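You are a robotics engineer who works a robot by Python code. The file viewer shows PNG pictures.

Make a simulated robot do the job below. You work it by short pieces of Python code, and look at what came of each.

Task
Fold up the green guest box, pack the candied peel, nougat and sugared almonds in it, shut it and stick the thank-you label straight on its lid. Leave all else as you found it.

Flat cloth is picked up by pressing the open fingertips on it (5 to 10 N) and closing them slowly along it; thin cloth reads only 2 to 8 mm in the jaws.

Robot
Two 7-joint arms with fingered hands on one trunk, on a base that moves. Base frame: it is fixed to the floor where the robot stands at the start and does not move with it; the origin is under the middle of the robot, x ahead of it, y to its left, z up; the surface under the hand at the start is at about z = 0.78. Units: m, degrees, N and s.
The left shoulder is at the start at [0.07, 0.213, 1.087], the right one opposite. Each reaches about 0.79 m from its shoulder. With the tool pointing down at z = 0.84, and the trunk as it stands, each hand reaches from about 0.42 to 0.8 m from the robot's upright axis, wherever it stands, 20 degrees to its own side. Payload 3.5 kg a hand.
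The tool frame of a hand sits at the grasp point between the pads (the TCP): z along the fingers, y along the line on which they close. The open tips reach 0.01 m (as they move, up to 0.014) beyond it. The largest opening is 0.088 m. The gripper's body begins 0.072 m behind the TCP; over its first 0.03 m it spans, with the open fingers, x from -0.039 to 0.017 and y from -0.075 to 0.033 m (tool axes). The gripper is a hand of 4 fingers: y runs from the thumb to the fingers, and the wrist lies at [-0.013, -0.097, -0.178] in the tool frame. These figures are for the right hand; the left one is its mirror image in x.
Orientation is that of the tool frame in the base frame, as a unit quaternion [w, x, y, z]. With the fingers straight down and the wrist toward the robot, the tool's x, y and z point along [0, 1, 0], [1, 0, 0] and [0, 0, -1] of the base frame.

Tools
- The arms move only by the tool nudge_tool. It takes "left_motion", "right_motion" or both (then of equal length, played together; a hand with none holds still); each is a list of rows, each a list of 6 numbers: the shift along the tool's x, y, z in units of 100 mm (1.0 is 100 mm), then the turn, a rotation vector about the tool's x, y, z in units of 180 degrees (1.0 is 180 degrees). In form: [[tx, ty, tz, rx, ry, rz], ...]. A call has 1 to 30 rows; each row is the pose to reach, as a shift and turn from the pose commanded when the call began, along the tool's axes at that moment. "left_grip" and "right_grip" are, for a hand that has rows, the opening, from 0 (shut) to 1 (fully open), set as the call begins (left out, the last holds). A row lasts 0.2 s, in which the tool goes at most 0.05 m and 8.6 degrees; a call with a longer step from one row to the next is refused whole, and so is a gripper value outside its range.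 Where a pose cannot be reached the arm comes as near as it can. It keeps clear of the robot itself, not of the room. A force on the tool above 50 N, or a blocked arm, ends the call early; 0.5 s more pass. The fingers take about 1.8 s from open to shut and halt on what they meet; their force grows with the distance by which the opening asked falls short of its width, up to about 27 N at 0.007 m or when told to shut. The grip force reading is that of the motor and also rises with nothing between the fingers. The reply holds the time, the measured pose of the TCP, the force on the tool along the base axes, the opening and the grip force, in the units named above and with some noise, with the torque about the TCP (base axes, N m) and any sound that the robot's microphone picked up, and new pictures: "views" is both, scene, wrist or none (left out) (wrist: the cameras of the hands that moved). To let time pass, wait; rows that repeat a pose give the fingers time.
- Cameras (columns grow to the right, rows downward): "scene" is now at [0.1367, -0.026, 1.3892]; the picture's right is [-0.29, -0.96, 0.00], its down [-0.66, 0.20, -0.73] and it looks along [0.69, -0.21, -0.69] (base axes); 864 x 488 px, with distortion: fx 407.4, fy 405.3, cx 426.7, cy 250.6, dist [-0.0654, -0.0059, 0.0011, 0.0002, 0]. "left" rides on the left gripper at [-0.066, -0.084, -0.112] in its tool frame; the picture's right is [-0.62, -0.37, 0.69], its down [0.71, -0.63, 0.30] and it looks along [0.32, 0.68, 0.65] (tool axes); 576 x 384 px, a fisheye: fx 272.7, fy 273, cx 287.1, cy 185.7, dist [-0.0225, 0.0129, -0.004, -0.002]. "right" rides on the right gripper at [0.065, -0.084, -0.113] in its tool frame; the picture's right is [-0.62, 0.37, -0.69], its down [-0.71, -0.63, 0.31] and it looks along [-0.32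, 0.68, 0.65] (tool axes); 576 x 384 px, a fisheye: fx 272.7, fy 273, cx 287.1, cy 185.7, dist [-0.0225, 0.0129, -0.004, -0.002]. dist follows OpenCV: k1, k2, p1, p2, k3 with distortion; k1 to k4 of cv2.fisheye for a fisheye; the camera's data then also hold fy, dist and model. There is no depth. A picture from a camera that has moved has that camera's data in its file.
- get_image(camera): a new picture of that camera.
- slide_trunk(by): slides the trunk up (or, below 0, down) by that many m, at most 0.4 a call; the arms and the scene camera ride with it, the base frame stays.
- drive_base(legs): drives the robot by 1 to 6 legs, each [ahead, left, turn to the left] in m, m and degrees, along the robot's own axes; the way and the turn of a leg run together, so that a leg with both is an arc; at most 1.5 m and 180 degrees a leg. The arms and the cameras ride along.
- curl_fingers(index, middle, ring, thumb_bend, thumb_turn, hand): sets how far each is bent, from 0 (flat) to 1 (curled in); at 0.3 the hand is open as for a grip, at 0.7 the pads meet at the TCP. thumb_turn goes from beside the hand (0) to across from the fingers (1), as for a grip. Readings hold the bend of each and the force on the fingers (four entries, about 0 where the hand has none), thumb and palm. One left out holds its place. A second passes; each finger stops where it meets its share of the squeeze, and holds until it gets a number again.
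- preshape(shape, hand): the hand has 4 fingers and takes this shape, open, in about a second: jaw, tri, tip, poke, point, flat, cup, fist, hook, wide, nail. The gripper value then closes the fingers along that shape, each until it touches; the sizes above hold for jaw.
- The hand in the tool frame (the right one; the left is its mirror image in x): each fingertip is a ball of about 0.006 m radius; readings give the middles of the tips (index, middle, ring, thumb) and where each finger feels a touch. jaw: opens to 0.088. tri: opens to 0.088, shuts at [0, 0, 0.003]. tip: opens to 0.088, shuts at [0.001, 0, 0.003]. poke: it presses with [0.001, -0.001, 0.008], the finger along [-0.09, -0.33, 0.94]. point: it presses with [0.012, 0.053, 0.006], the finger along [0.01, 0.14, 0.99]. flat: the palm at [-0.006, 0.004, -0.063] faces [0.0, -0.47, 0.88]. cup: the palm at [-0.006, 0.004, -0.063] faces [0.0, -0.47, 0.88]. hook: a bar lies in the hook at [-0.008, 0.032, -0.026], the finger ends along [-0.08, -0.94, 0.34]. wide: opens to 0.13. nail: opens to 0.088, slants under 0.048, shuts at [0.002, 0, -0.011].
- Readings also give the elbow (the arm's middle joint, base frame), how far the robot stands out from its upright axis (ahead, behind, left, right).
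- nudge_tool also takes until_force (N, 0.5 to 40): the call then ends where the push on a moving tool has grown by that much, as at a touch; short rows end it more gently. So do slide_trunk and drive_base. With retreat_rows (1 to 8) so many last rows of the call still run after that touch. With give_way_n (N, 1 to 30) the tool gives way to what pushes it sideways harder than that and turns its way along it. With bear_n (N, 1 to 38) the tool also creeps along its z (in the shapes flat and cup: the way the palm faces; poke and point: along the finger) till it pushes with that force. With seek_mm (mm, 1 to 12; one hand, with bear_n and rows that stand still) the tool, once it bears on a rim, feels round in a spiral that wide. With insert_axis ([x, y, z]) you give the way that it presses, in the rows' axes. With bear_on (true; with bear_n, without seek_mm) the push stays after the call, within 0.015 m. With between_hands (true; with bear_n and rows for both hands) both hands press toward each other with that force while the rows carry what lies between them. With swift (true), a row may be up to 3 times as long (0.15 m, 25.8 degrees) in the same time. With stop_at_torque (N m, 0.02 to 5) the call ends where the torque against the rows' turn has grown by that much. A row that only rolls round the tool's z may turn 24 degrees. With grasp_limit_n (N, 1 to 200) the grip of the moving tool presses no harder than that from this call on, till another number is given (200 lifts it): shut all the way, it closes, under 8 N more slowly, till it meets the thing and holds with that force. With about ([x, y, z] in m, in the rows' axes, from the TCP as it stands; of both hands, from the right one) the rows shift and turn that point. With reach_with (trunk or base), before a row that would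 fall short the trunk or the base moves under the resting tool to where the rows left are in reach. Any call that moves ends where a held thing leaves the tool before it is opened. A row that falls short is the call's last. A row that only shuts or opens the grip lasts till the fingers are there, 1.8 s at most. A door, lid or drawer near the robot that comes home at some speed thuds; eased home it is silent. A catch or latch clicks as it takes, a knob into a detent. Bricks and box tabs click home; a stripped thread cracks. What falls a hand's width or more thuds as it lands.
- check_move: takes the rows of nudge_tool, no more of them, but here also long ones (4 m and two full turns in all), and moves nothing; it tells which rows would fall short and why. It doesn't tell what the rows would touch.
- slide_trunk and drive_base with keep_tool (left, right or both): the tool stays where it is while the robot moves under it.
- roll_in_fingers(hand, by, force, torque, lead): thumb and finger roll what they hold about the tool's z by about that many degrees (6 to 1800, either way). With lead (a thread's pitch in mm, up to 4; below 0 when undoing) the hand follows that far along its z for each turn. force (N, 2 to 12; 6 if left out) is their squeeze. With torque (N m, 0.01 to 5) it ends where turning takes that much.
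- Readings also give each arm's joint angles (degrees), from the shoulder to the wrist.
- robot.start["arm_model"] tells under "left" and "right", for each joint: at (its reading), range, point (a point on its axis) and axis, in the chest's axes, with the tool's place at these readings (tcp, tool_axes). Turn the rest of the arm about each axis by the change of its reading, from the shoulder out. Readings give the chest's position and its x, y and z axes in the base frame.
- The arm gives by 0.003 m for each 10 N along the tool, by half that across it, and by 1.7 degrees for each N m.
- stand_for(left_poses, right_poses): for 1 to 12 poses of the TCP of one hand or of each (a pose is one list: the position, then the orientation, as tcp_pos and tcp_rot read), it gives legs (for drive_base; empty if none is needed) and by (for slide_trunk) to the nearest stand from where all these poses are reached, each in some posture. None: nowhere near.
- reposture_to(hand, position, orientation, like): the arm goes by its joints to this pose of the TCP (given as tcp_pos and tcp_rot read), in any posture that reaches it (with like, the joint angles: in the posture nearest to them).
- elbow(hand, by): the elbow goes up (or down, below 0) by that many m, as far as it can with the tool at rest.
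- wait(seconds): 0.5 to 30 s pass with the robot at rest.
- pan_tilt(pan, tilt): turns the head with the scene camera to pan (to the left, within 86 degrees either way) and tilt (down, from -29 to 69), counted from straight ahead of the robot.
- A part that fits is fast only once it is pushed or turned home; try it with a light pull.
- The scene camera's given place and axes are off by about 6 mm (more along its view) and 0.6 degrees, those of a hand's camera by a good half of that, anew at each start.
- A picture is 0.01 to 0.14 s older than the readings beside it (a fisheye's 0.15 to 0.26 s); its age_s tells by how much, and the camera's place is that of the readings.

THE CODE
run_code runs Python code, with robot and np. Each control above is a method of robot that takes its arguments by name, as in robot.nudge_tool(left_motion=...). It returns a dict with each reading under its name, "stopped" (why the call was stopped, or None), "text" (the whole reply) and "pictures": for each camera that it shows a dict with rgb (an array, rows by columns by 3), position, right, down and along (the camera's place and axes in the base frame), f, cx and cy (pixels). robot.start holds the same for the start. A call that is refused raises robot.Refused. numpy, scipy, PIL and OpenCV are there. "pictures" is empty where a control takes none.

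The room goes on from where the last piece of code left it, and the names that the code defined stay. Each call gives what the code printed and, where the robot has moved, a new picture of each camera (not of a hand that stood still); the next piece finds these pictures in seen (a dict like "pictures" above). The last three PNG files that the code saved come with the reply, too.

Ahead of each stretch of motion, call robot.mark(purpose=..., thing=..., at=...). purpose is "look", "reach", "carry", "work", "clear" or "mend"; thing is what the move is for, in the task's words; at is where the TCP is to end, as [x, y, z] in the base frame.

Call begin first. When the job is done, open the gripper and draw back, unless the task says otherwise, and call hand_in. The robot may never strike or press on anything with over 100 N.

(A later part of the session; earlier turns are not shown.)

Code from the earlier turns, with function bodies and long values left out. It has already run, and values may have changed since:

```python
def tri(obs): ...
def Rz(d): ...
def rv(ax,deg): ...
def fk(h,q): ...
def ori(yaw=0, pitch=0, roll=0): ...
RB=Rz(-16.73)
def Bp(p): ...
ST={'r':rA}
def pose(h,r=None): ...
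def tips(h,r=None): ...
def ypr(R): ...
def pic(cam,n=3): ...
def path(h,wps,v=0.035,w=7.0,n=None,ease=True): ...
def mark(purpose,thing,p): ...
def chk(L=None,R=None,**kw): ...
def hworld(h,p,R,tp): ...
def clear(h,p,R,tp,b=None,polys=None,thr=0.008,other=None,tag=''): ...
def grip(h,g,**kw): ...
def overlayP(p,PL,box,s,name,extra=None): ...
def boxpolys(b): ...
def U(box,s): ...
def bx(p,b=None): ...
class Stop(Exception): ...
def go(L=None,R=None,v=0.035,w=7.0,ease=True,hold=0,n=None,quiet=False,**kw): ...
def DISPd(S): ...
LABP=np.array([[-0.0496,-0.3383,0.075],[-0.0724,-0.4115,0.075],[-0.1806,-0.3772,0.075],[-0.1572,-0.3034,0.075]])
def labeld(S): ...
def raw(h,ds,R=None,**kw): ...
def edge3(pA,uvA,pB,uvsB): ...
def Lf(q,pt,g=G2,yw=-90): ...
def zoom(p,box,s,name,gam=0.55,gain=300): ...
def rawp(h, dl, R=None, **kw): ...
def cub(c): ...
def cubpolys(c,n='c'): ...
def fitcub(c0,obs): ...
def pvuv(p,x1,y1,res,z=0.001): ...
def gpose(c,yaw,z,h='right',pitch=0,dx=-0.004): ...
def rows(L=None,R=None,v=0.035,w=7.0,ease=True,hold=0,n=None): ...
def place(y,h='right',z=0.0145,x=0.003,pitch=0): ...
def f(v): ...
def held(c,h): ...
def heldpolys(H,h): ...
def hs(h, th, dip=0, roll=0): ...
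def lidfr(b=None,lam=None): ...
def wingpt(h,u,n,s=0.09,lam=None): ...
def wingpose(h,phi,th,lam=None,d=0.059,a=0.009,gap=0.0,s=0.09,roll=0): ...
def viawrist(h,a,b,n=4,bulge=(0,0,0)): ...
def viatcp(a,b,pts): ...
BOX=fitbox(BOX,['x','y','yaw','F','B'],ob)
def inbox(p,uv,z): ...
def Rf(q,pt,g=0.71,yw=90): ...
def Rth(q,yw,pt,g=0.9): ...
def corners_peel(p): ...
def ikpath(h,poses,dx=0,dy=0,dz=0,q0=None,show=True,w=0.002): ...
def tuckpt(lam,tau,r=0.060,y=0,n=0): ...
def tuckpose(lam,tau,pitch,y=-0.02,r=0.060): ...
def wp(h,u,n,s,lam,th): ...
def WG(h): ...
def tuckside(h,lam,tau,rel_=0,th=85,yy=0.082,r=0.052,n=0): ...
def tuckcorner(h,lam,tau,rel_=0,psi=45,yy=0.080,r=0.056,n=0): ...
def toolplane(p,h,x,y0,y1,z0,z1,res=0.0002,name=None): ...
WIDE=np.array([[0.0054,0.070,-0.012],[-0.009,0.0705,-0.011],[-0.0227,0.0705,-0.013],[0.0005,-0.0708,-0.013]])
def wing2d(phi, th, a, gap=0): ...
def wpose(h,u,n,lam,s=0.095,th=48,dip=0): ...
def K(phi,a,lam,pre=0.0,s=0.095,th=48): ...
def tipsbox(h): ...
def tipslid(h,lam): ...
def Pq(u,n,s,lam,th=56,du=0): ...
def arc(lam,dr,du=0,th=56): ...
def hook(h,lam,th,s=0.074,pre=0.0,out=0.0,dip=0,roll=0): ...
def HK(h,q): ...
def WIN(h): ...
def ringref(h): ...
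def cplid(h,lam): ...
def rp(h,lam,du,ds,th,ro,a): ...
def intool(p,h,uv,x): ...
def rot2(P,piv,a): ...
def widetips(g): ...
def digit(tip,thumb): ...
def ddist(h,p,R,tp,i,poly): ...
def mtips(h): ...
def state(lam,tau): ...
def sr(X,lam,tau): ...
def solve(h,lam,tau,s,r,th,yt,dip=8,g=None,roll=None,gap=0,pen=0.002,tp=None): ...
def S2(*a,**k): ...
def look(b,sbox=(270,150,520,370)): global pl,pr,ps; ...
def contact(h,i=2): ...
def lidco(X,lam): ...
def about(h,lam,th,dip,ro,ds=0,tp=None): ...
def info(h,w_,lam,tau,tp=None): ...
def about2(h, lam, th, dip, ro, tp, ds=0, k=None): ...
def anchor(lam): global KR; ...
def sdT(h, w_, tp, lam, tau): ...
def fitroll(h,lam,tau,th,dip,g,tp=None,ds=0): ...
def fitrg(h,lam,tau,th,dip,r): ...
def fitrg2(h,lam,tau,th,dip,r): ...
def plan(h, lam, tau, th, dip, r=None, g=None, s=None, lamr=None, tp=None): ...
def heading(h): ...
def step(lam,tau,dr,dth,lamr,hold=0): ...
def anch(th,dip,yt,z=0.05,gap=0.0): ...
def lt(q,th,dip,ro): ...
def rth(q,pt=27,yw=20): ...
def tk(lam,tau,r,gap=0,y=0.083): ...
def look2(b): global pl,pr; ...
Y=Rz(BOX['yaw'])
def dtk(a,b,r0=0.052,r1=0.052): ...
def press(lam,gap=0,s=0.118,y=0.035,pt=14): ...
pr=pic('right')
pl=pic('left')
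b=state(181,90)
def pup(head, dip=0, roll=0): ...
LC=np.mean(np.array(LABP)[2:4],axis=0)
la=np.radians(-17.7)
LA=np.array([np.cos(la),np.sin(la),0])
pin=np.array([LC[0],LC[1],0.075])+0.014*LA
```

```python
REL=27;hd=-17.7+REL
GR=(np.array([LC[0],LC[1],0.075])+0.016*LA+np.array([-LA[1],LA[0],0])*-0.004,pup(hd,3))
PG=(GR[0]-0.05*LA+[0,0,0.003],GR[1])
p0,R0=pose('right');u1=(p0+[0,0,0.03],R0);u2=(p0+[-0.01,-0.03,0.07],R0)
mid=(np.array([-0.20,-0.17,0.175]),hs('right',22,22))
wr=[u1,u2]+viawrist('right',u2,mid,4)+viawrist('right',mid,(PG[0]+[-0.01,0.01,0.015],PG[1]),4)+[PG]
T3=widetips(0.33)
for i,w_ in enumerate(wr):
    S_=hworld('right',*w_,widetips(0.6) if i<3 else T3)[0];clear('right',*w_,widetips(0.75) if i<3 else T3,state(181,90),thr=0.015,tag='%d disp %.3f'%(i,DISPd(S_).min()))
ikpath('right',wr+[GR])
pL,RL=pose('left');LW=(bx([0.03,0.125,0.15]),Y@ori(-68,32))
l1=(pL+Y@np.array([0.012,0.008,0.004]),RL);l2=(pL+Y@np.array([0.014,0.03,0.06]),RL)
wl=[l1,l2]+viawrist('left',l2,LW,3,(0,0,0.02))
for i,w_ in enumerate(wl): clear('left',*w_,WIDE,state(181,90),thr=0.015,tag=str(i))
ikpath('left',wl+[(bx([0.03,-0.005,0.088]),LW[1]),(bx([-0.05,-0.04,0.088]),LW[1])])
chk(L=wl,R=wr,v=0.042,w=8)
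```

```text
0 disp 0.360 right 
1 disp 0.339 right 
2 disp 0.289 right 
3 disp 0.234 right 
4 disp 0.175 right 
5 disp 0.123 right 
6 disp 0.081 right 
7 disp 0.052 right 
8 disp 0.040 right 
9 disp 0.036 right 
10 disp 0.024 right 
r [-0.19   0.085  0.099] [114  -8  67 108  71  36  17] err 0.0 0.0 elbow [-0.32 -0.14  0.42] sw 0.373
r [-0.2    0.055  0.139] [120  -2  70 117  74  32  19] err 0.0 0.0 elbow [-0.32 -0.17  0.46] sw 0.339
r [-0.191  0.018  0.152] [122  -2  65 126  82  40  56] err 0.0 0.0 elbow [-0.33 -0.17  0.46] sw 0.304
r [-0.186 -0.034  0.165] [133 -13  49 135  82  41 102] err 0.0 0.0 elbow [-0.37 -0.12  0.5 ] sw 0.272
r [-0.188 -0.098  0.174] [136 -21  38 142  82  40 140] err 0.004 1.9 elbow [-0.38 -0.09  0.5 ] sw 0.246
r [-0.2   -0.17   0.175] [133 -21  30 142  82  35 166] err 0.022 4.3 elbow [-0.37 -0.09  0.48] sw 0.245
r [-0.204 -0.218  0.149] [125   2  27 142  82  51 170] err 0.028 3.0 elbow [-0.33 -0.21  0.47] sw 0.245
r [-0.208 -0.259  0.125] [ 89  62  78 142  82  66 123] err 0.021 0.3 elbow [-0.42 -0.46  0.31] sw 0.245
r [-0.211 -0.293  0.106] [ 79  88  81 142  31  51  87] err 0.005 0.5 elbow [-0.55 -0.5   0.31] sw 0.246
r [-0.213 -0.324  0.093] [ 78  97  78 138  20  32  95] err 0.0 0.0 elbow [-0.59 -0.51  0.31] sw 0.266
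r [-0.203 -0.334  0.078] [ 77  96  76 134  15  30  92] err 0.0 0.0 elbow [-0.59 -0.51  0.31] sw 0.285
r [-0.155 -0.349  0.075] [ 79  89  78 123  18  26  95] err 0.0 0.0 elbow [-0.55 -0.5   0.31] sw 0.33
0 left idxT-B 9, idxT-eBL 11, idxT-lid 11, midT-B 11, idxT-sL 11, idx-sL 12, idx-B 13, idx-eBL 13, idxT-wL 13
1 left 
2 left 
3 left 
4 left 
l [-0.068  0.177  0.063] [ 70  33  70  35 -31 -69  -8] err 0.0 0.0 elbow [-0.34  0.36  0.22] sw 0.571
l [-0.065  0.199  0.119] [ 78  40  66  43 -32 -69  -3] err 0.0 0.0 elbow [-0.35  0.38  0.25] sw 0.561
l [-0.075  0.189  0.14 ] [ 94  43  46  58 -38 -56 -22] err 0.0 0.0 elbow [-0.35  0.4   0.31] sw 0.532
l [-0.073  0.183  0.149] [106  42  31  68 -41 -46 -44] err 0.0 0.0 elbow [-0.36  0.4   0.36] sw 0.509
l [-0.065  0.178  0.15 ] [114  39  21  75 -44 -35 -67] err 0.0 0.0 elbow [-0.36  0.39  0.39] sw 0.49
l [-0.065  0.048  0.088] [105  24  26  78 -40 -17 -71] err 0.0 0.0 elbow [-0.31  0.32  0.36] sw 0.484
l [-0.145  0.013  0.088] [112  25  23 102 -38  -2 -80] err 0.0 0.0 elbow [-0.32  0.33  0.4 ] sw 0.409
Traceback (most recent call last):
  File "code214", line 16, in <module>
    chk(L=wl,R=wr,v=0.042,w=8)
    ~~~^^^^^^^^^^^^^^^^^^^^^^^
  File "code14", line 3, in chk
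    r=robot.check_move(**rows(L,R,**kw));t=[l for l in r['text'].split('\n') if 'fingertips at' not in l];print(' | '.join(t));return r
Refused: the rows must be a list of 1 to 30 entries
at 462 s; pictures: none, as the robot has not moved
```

```python
def fkB(h,q):
    r=ST['r'];C=np.array(r['chest axes']).T;c=np.array(r['chest position']);p,R,pts=fk(h,q);return Bp(C@p+c),RB.T@C@R
def jpath(h,a,b,qa,qb,n=6,lift=0.0,fwd=0.0):
    qa=ikpath(h,[a],q0=qa,show=False);qb=ikpath(h,[b],q0=qb,show=False);out=[]
    for t in np.linspace(0,1,n+1)[1:-1]:
        p,R=fkB(h,qa*(1-t)+qb*t);out.append((p+np.array([fwd,0,lift])*np.sin(np.pi*t),R))
    return out+[b]
u2=(p0+[-0.005,-0.015,0.06],R0);PG2=(PG[0]+[-0.008,0.008,0.008],PG[1])
wr=[u1,u2]+jpath('right',u2,PG2,ST['r']['right_joint angles'],[95,85,58,132,18,30,92],7)+[PG]
for i,w_ in enumerate(wr):
    S_=hworld('right',*w_,widetips(0.6) if i<3 else T3)[0];clear('right',*w_,widetips(0.75) if i<3 else T3,state(181,90),thr=0.02,tag='%d disp %.3f %s'%(i,DISPd(S_).min(),ypr(w_[1]).round()))
ikpath('right',wr+[GR]);print(path('right',wr,0.042,8))
```

```text
0 disp 0.360 [12. 15. -0.] right 
1 disp 0.351 [12. 15. -0.] right 
2 disp 0.282 [-8.  6. 19.] right 
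3 disp 0.212 [-25.  -6.  35.] right rngT-lid 13, rngT-iR 15, rngT-wR 16, midT-lid 18, rngT-sR 19
4 disp 0.151 [-40. -22.  46.] right midT-sR 16, idxT-sR 19, midT-eFR 19
5 disp 0.099 [-54. -39.  56.] right 
6 disp 0.050 [-68. -56.  62.] right 
7 disp 0.028 [-87. -73.  64.] right 
8 disp 0.034 [-171.  -87.   -0.] right 
9 disp 0.024 [-171.  -87.   -0.] right 
r [-0.19   0.085  0.099] [114  -8  67 108  71  36  17] err 0.0 0.0 elbow [-0.32 -0.14  0.42] sw 0.373
r [-0.195  0.07   0.129] [118  -5  70 113  73  32  18] err 0.0 0.0 elbow [-0.32 -0.16  0.45] sw 0.354
r [-0.173  0.028  0.123] [113  11  70 116  67  33  28] err 0.0 0.0 elbow [-0.31 -0.24  0.43] sw 0.345
r [-0.158 -0.019  0.116] [109  26  70 120  61  33  38] err 0.0 0.0 elbow [-0.32 -0.31  0.4 ] sw 0.335
r [-0.149 -0.072  0.109] [104  41  71 123  54  33  49] err 0.0 0.0 elbow [-0.35 -0.38  0.37] sw 0.325
r [-0.149 -0.13   0.103] [100  55  71 126  46  33  60] err 0.0 0.0 elbow [-0.39 -0.44  0.34] sw 0.313
r [-0.158 -0.193  0.096] [ 96  69  70 130  38  32  71] err 0.0 0.0 elbow [-0.45 -0.48  0.32] sw 0.3
r [-0.178 -0.259  0.09 ] [ 93  83  68 133  28  32  82] err 0.0 0.0 elbow [-0.52 -0.5   0.31] sw 0.286
r [-0.211 -0.326  0.086] [ 91  97  64 136  19  32  93] err 0.0 0.0 elbow [-0.6  -0.51  0.31] sw 0.272
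r [-0.203 -0.334  0.078] [ 90  96  63 134  17  30  92] err 0.0 0.0 elbow [-0.59 -0.51  0.31] sw 0.285
r [-0.155 -0.349  0.075] [ 91  89  65 123  18  26  95] err 0.0 0.0 elbow [-0.55 -0.5   0.31] sw 0.33
29
at 462 s; pictures: none, as the robot has not moved
```

```python
wr2=[u2]+jpath('right',u2,PG2,ST['r']['right_joint angles'],[95,85,58,132,18,30,92],7,lift=0.055,fwd=0.005)
for i,w_ in enumerate(wr2):
    S_=hworld('right',*w_,T3)[0];clear('right',*w_,T3,state(181,90),thr=0.03,tag='%d disp %.3f label %.3f'%(i,DISPd(S_).min(),labeld(S_).min()))
mark('clear','lid of the green guest box',u1[0])
go(L=[l1],R=[u1],n=2,ease=False,quiet=True)
mark('reach','thank-you label',GR[0])
print(path('right',wr2,0.045,8.2))
chk(L=wl[1:],R=wr2,v=0.045,w=8.2)
```

```text
0 disp 0.349 label 0.354 right 
1 disp 0.290 label 0.297 right 
2 disp 0.228 label 0.235 right 
3 disp 0.170 label 0.175 right 
4 disp 0.119 label 0.120 right 
5 disp 0.067 label 0.067 right 
6 disp 0.027 label 0.027 right 
7 disp 0.034 label 0.036 right 
27
every row is in reach
at 463 s; pictures: scene, right, left
```

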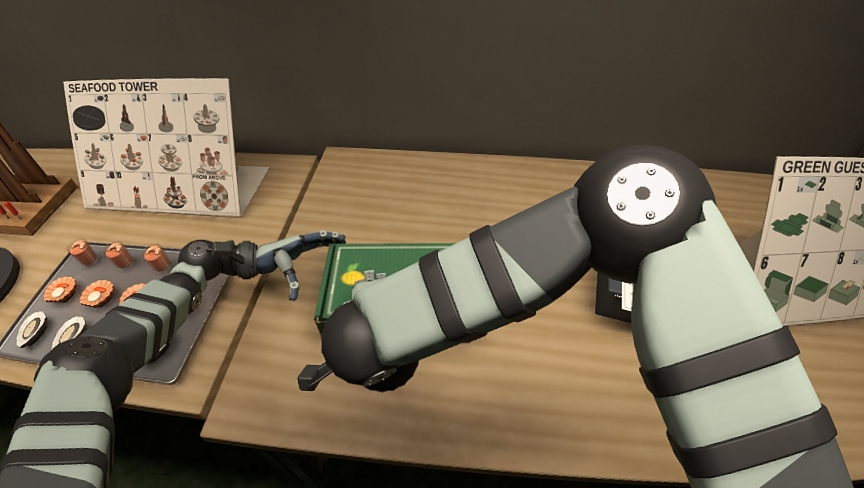

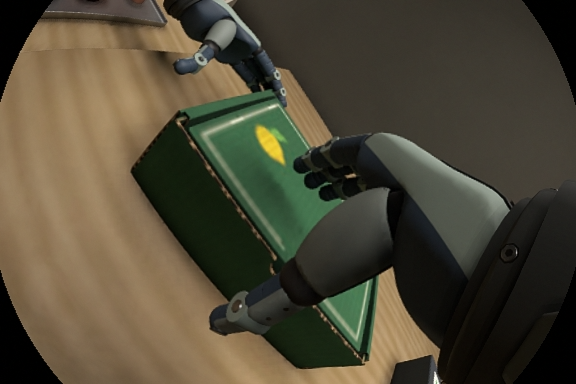

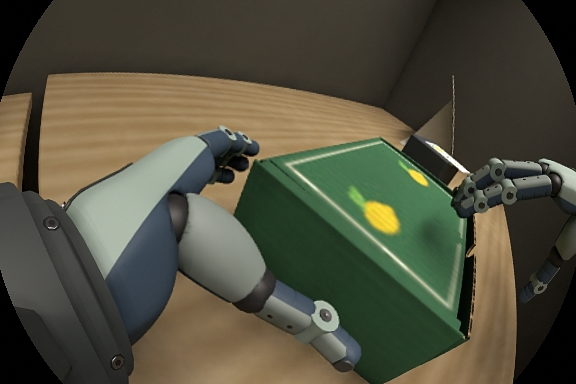

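```python
go(L=wl[1:],R=wr2,v=0.045,w=8.2,right_grip=0.36)
ps=pic('scene',5);pr=pic('right',5);pl=pic('left')
LP={'label':np.array(LABP)}
overlayP(pr,LP,(0,0,576,384),2,'r.png');overlayP(ps,dict(boxpolys(state(182,90)),**LP),(290,200,720,370),3,'s.png');zoom(ps,(570,225,710,345),8,'d.png',gam=0.7,gain=280)
```

```text
t 469.9 stopped: None
left p [-0.0655  0.178   0.1515] ypr [-68.3  31.8  -0.2] F [-0.6 -0.3 -0.5] w 0.1296 ff [0.0, 0.2, 0.0, 0.0, 0.0, 0.1] q [114.  36.  14.  73. -52. -33. -62.]
right p [-0.2099 -0.3271  0.0857] ypr [-172.7  -87.1   -1.8] F [ 0.4 -0.5 -0.2] w 0.0462 ff [0.0, 0.1, 0.0, 0.0, 0.0, 0.0] q [100.  98.  56. 137.  19.  33.  92.]
at 470 s; pictures: scene, right, left, r.png, s.png, d.png
```

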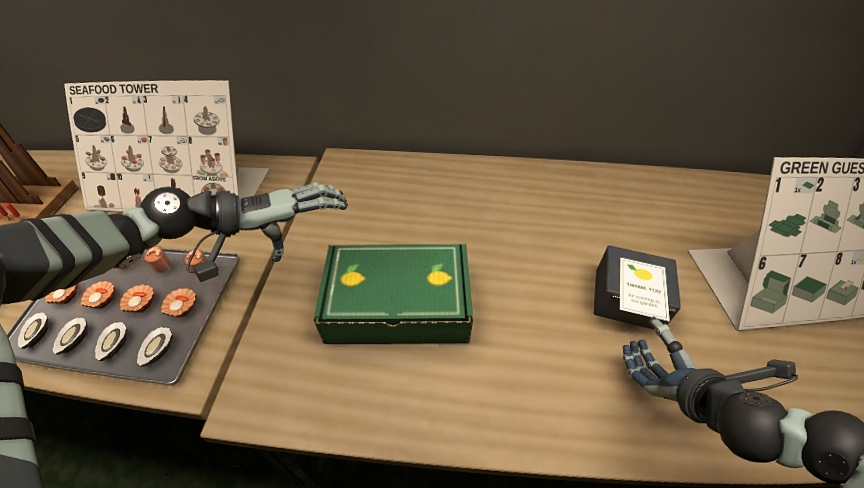

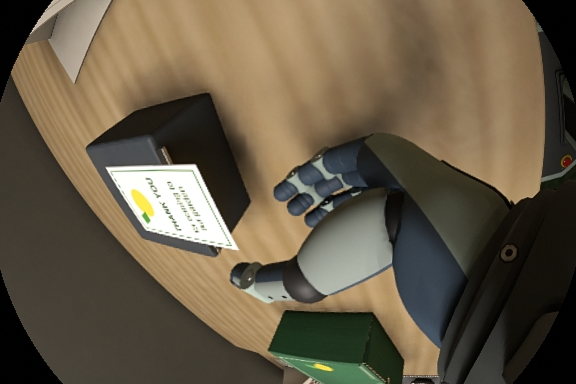

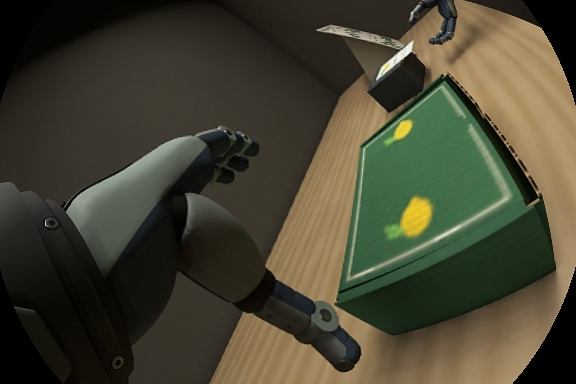

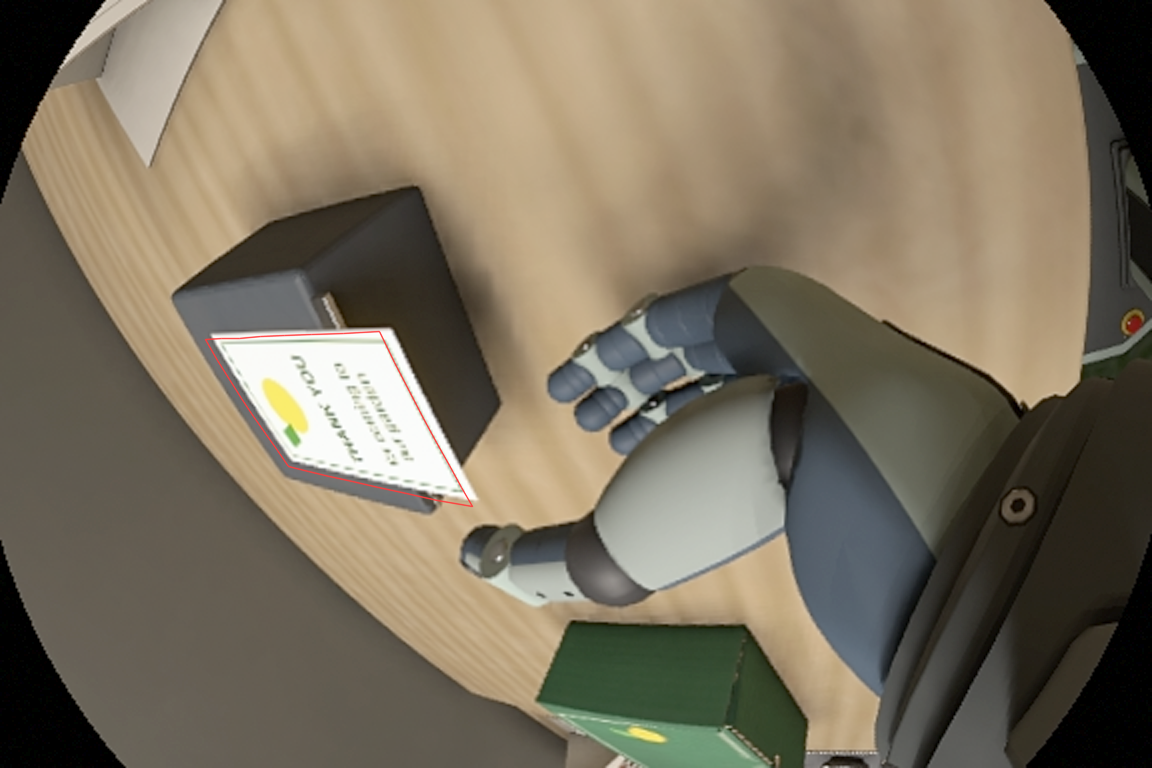

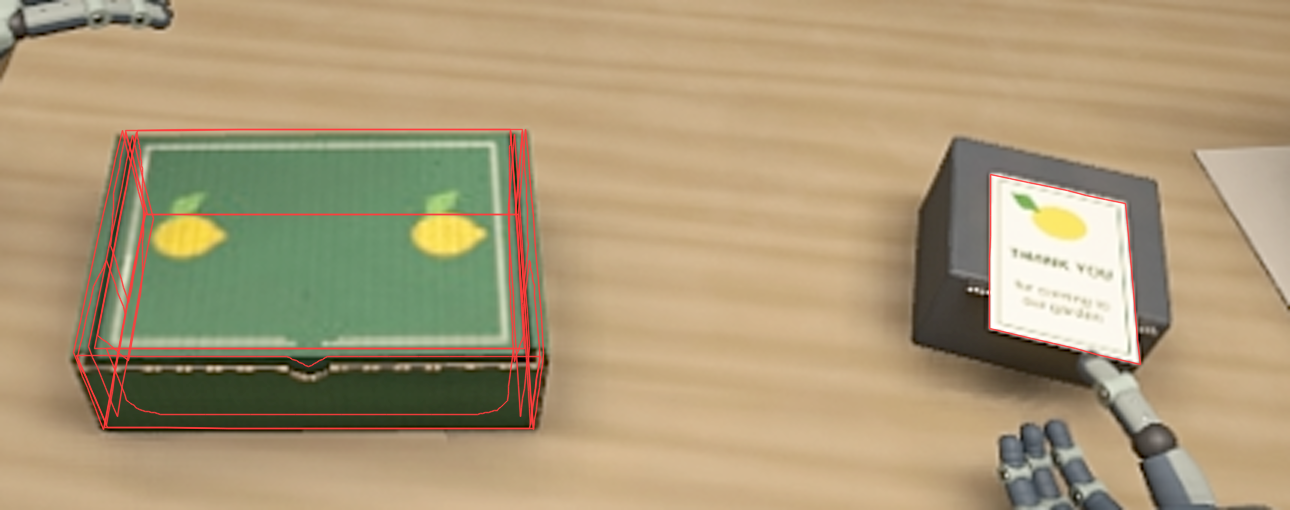

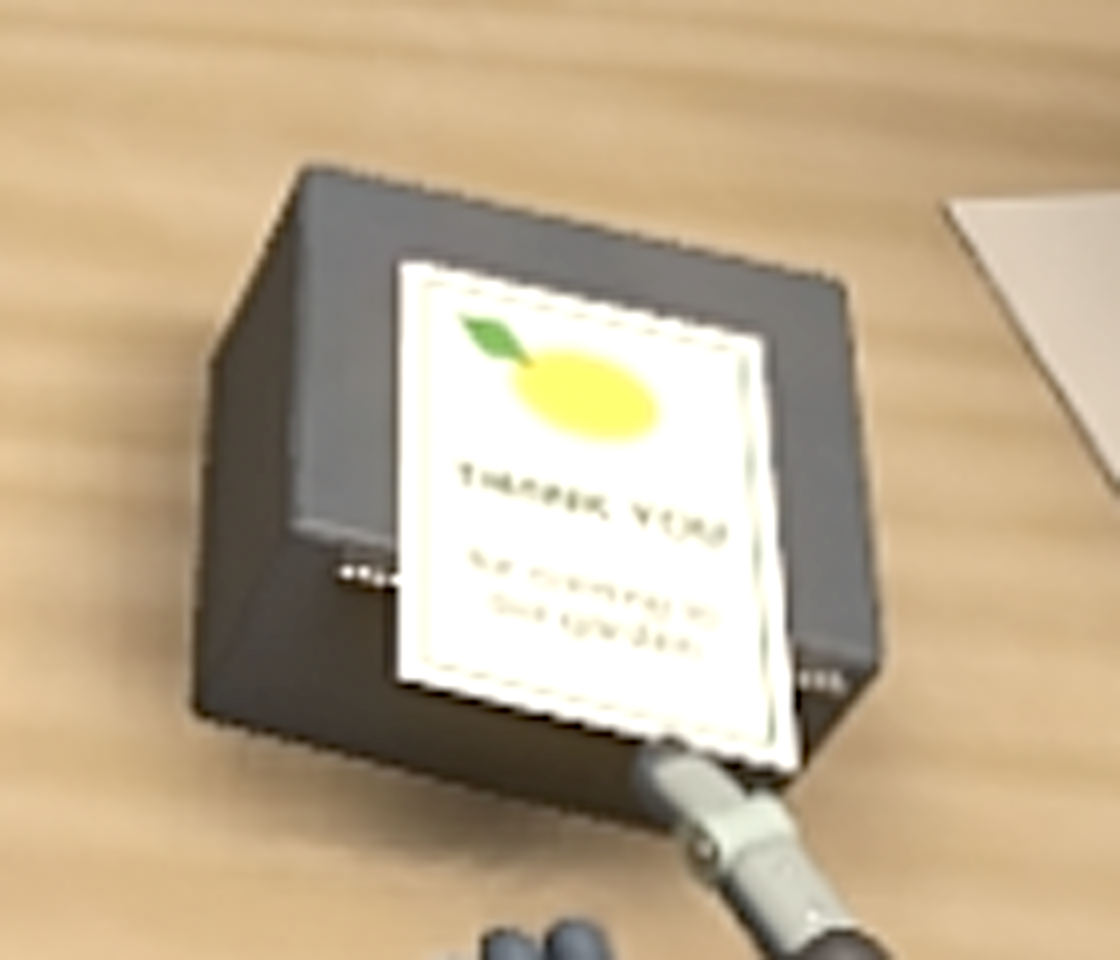

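```python
ud=U((570,225),8);ur=U((0,0),2)
zoom(pr,(80,130,260,270),6,'r.png',gam=0.7,gain=270)
pts={'BL':((398,260),(289,461)),'BR':((764,338),(213,334)),'FR':((798,772),(390,328)),'FL':((398,679),(478,501)),'barR':((845,684),(330,293)),'topFR':((883,660),(303,272))}
LT_={}
for k,(a,b_) in pts.items():
    X,e=tri([(ps,ud(*a)),(pr,ur(*b_))]);LT_[k]=Bp(X);d=LT_[k]-np.array([LC[0],LC[1],0]);print(k,LT_[k].round(4),np.round(e,1),'along',round(d@LA,4))
print(tips('right').round(4))
```

```text
BL [-0.0466 -0.3393  0.0723] [0.3 0.5] along 0.1162
BR [-0.0709 -0.4125  0.0716] [1.5 2.7] along 0.1153
FR [-0.1817 -0.3766  0.0735] [1.  2.6] along -0.0011
FL [-0.1581 -0.3037  0.0731] [0.7 1.5] along -0.0008
barR [-0.1605 -0.3954  0.0698] [2.  4.8] along 0.0248
topFR [-0.1541 -0.4063  0.0689] [1.9 4.5] along 0.0341
[[-0.2076 -0.3318  0.0569]
 [-0.2093 -0.3177  0.0561]
 [-0.2159 -0.3055  0.0561]
 [-0.206  -0.3269  0.1156]]
at 470 s; pictures: r.png
```

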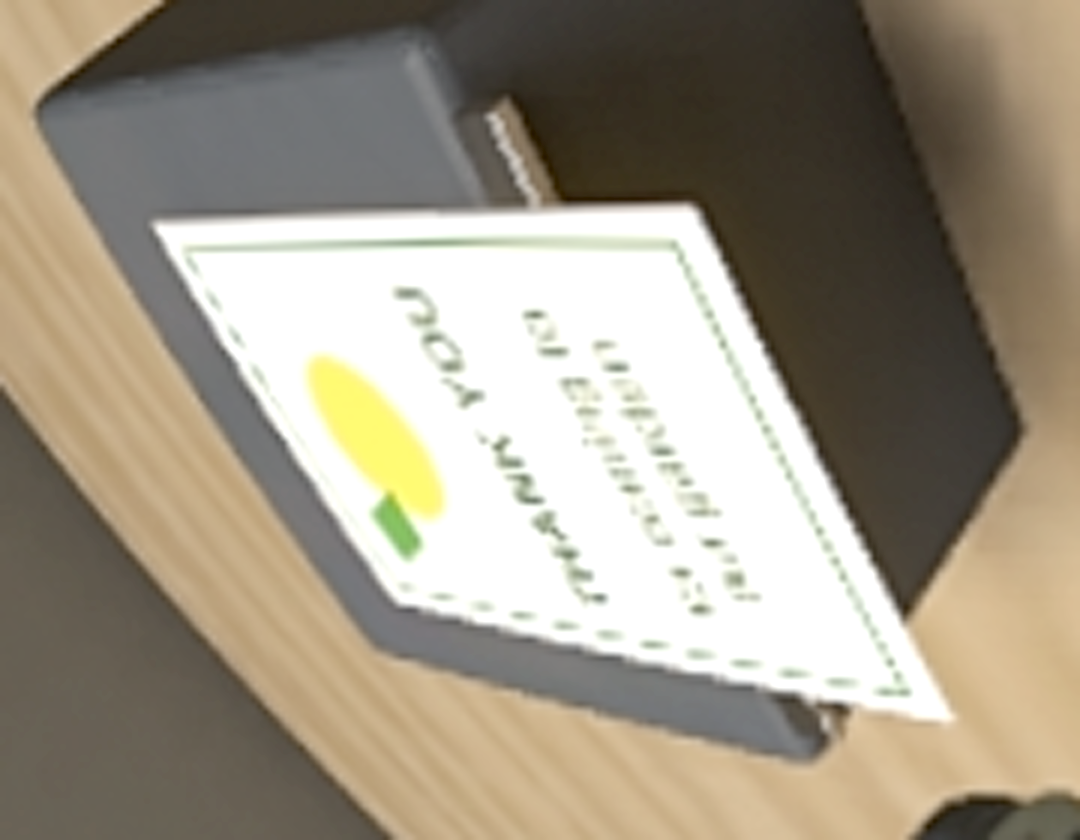

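```python
print(pose('right')); print(tips('right')); print(pose('left')); print(LA,LC,GR,PG,hd,REL,BOX)
ps=pic('scene',3); pr=pic('right',2); 
from PIL import Image
Image.fromarray(np.asarray(ps['rgb']).astype(np.uint8)).save('s.png'); Image.fromarray(np.asarray(pr['rgb']).astype(np.uint8)).save('r.png')
```

```text
(array([-0.2099, -0.3271,  0.0857]), array([[ 0.1581, -0.0508,  0.9861],
       [-0.9874, -0.0065,  0.158 ],
       [-0.0016, -0.9987, -0.0512]]))
[[-0.2076 -0.3318  0.0569]
 [-0.2093 -0.3177  0.0561]
 [-0.2159 -0.3055  0.0561]
 [-0.206  -0.3269  0.1156]]
(array([-0.0655,  0.178 ,  0.1515]), array([[ 0.93  ,  0.3139,  0.1912],
       [ 0.3675, -0.7896, -0.4914],
       [-0.0032,  0.5272, -0.8497]]))
[ 0.9527 -0.304   0.    ] [-0.1689 -0.3403  0.075 ] (array([-0.1549, -0.349 ,  0.075 ]), array([[ 0.1616, -0.0516,  0.9855],
       [-0.9869, -0.0085,  0.1614],
       [-0.    , -0.9986, -0.0523]])) (array([-0.2025, -0.3338,  0.078 ]), array([[ 0.1616, -0.0516,  0.9855],
       [-0.9869, -0.0085,  0.1614],
       [-0.    , -0.9986, -0.0523]])) 9.3 27 {'x': -0.095, 'y': 0.053, 'yaw': -0.2, 'F': 88, 'B': np.float64(89.21485948295383), 'lid': np.float64(-2.714859482953827), 'tuck': 63, 'eFL': 90, 'eFR': 90, 'eBL': 90, 'eBR': 90, 'sL': 90, 'sR': 90, 'bL': 90, 'bR': 90, 'iL': 90, 'iR': 90, 'wL': 2, 'wR': -2, 'al': 0, 'ro': 0, 'z': 0}
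at 470 s; pictures: s.png, r.png
```

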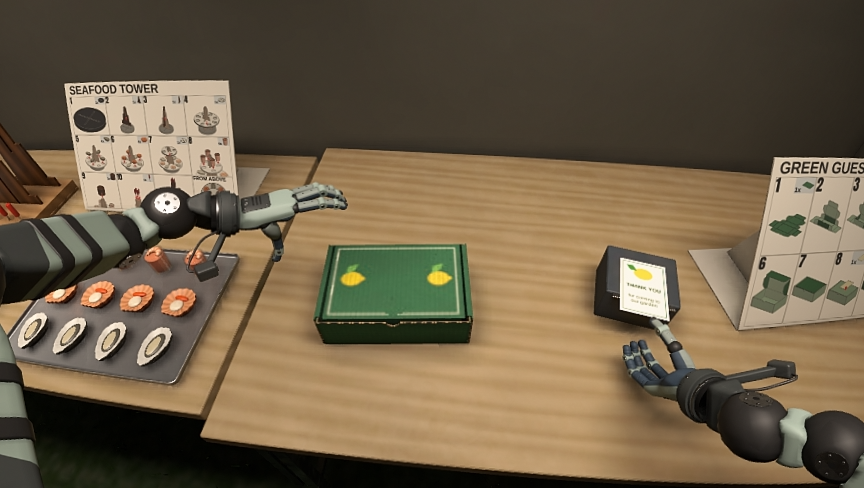

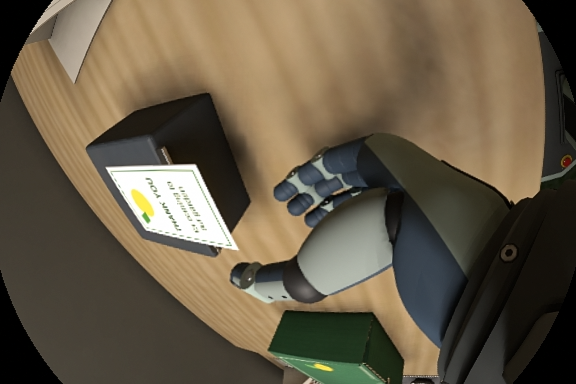

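```python
LBc=np.array([[-0.0466,-0.3393,0.073],[-0.0709,-0.4125,0.073],[-0.1817,-0.3766,0.073],[-0.1581,-0.3037,0.073]])
LN=np.array([-LA[1],LA[0],0])
LC0=np.array([*(LBc[2]+LBc[3])[:2]/2,0.073]);print(LC0)
lip=np.array([LC0+LA*0.025+LN*0.045+[0,0,-0.003],LC0+LA*0.025-LN*0.045+[0,0,-0.003]])
overlayP(pr,{'l':LBc,'lip':lip},(70,80,330,310),4,'a.png')
overlayP(ps,{'l':LBc,'lip':lip},(580,230,720,380),6,'b.png')
zoom(pr,(130,120,290,280),6,'c.png')
```

```text
[-0.1699 -0.3402  0.073 ]
at 470 s; pictures: a.png, b.png, c.png
```

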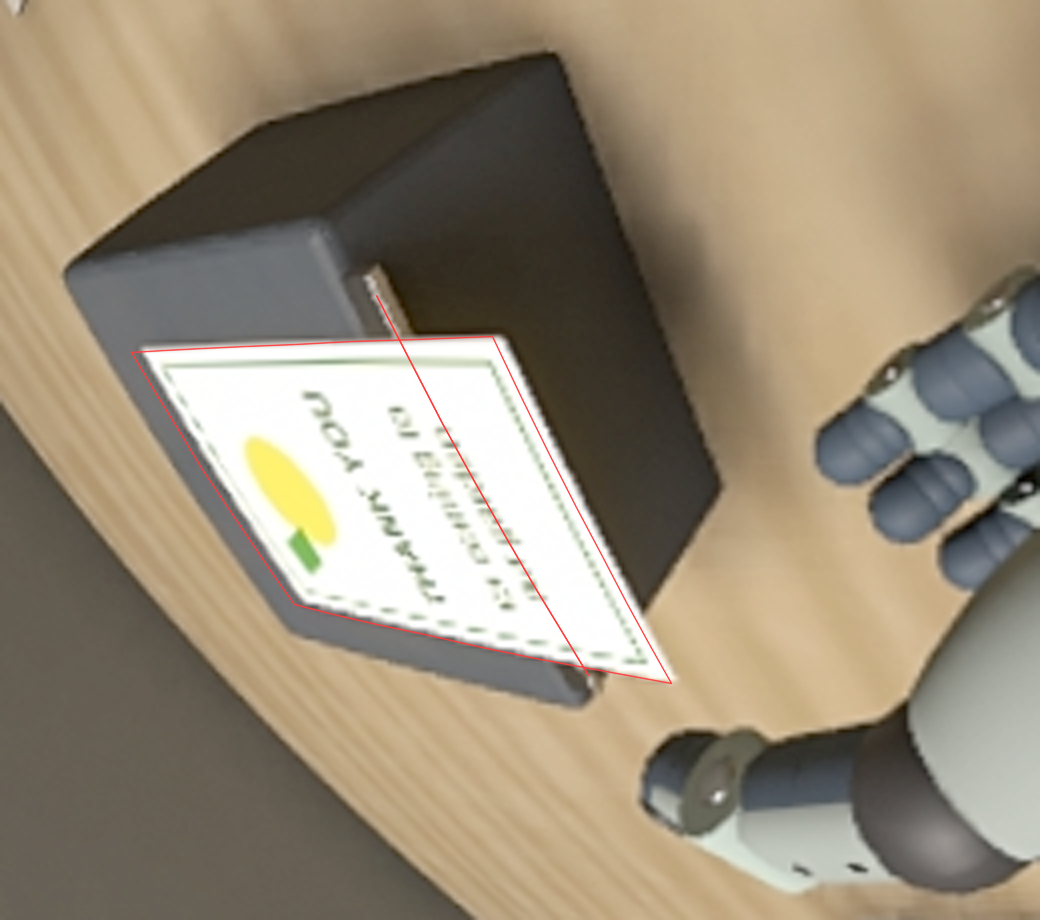

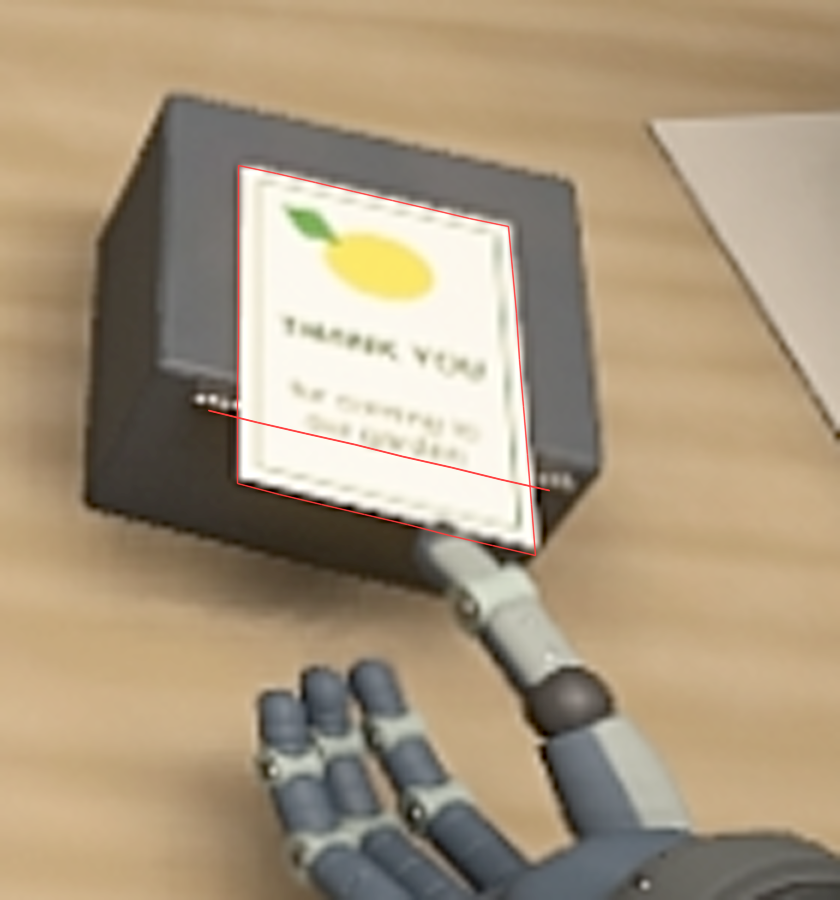

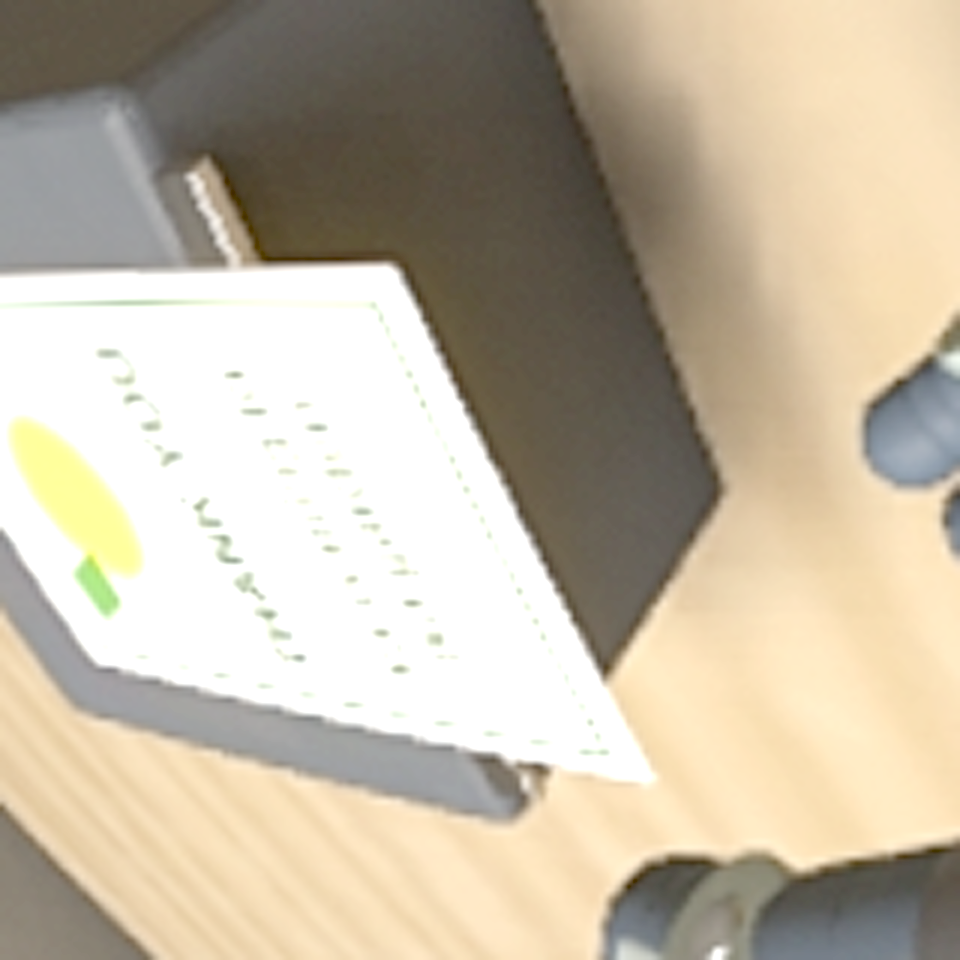

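```python
Rg=pup(hd,3)
GR=(LC0+LA*0.0105+np.array([0,0,0.0005]),Rg)
PG=(GR[0]-LA*0.028+np.array([0,0,0.002]),Rg)
mark('reach','thank-you label',GR[0])
go(R=[PG,GR],v=0.012,w=4,hold=2,right_grip=0.28)
T=tips('right');print(T, (T-LC0)@LA,(T-LC0)@LN)
pr2=pic('right',2);ps2=pic('scene',2)
overlayP(pr2,{'l':LBc,'lip':lip},(100,60,400,330),3,'a.png')
overlayP(ps2,{'l':LBc,'lip':lip},(580,230,720,380),6,'b.png')
```

```text
t 471.6 stopped: None
right p [-0.1601 -0.3414  0.0723] ypr [-172.7  -87.1   -1.8] F [ 0.4 -0.3  0.1] w 0.0366 ff [0.1, 0.1, 0.0, 0.0, 0.0, 0.0] q [101.  89.  54. 126.  17.  28.  95.]
  > left_mean force: [-0.08, 0.1, 0.12]
  > right_mean force: [0.23, -0.32, 0.28]
[[-0.1572 -0.346   0.0481]
 [-0.1598 -0.3315  0.0483]
 [-0.1649 -0.3188  0.0472]
 [-0.1573 -0.3404  0.0977]] [ 0.0139  0.007  -0.0018  0.0121] [-0.0017  0.0113  0.0219  0.0036]
at 472 s; pictures: scene, right, a.png, b.png
```

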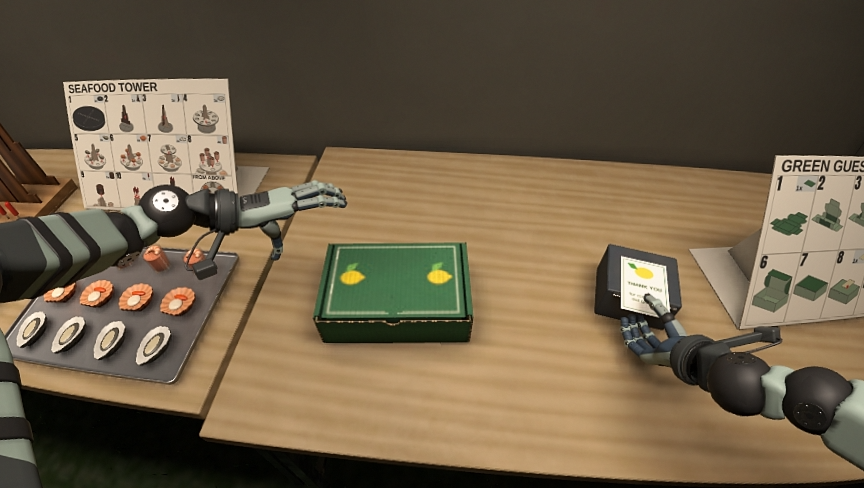

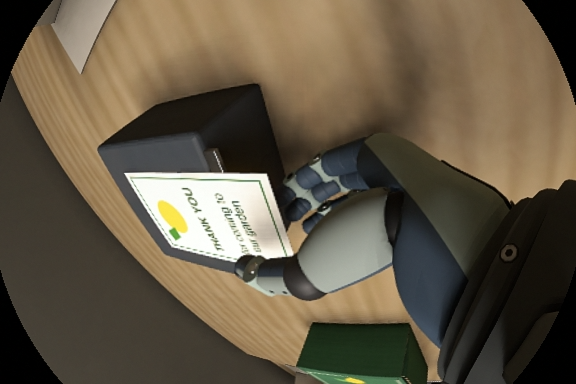

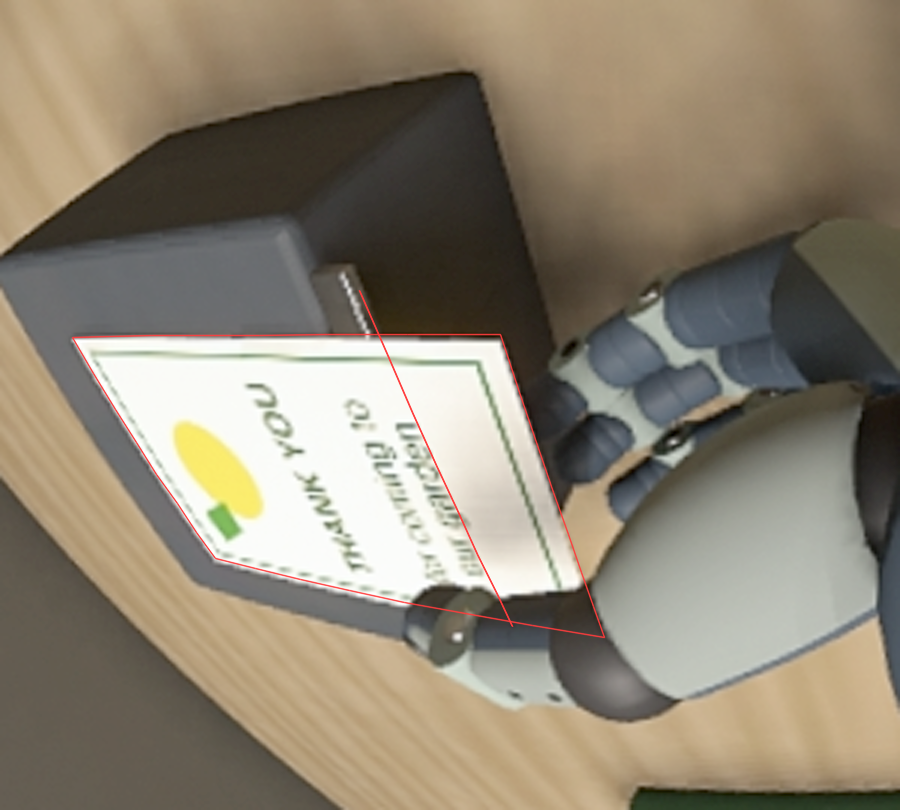

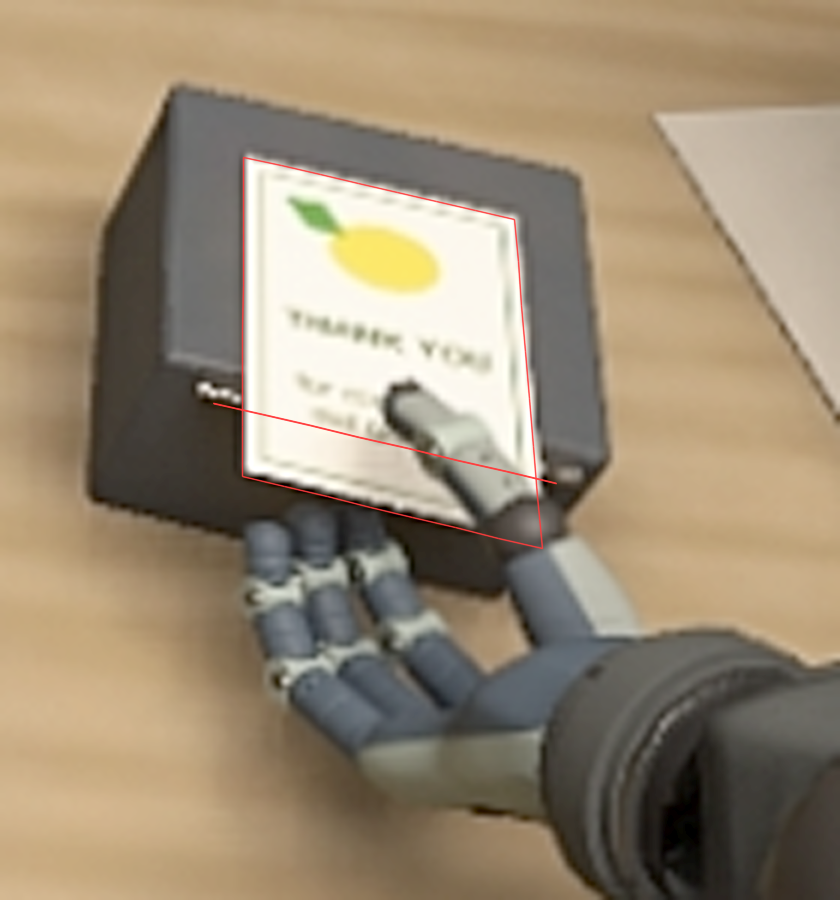

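```python
p,R=pose('right')
r=raw('right',[LA*0.003+np.array([0,0,0.0005])]*1,right_grip=0.0)
if r['right_grip_width']>0.003 or max(r['right_finger forces'])<2: r=grip('right',0.0)
T=tips('right');print(T, (T-LC0)@LA,(T-LC0)@LN)
print(r['text'][-900:])
pr2=pic('right',2);ps2=pic('scene',2)
overlayP(pr2,{'l':LBc,'lip':lip},(100,60,400,330),3,'a.png')
overlayP(ps2,{'l':LBc,'lip':lip},(580,230,720,380),6,'b.png')
```

```text
t 472.3 stopped: None
right p [-0.1567 -0.3421  0.0734] ypr [-172.7  -87.1   -1.8] F [ 0.4  0.3 -0.6] w 0.0262 ff [0.0, 0.0, 0.1, 0.0, 0.0, 0.0] q [101.  88.  54. 125.  17.  28.  96.]
t 473.3 stopped: None
right p [-0.1569 -0.342   0.0736] ypr [-172.7  -87.1   -1.8] F [-1.  -0.8  0.1] w 0.0001 ff [0.7, 0.6, 0.4, 0.0, 1.9, 0.0] q [101.  88.  54. 125.  17.  28.  96.]
  > left_mean force: [-0.09, -0.16, 0.11]
  > right_mean force: [-0.03, -0.24, 0.24]
  > right_touch: [[0.0053, -0.0022, 0.0034], [-0.0087, -0.0019, 0.0041], [-0.023, -0.0019, 0.0005], [-0.0002, -0.0033, 0.003]]
[[-0.1527 -0.3461  0.0701]
 [-0.1552 -0.3332  0.0709]
 [-0.16   -0.3188  0.071 ]
 [-0.1531 -0.3421  0.0816]] [0.0182 0.0119 0.0029 0.0166] [-0.0004  0.0111  0.0233  0.0033]
4]
right_ft_torque: [-0.01, 0.0, 0.0]
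right_grip_width: 0.0001
right_gripper_force: 11.9
right_shape: wide
right_bend: [0.69, 0.71, 0.71, 0.7, 1.0]
right_finger forces: [0.7, 0.6, 0.4, 0.0, 1.9, 0.0]
right_fingertips: [[0.0047, 0.0033, 0.0037], [-0.0085, 0.0026, 0.0032], [-0.0234, 0.0026, 0.0007], [0.0006, -0.0082, 0.0033]]
right_touch: [[0.0053, -0.0022, 0.0034], [-0.0087, -0.0019, 0.0041], [-0.023, -0.0019, 0.0005], [-0.0002, -0.0033, 0.003]]
right_joint angles: [101.0, 88.4, 54.5, 125.3, 17.4, 27.9, 95.5]
right_elbow: [0.2243, -0.2887, 1.0862]
right joints allow a turn about the tool's z of: [90.0, -40.0]
trunk travel left (down, up): [-0.66, 0.18]
robot x, y, heading: [0.2665, 0.2235, -16.7]
stands out: [0.64, 0.265, 0.453, 0.573]
chest position: [0.272, 0.223, 1.0962]
chest axes: [[0.958, -0.2867, -0.0027], [0.2867, 0.958, 0.0004], [0.0025, -0.0012, 1.0]]
head pan, tilt: [0.1, 48.1]
at 473 s; pictures: scene, right, a.png, b.png
```

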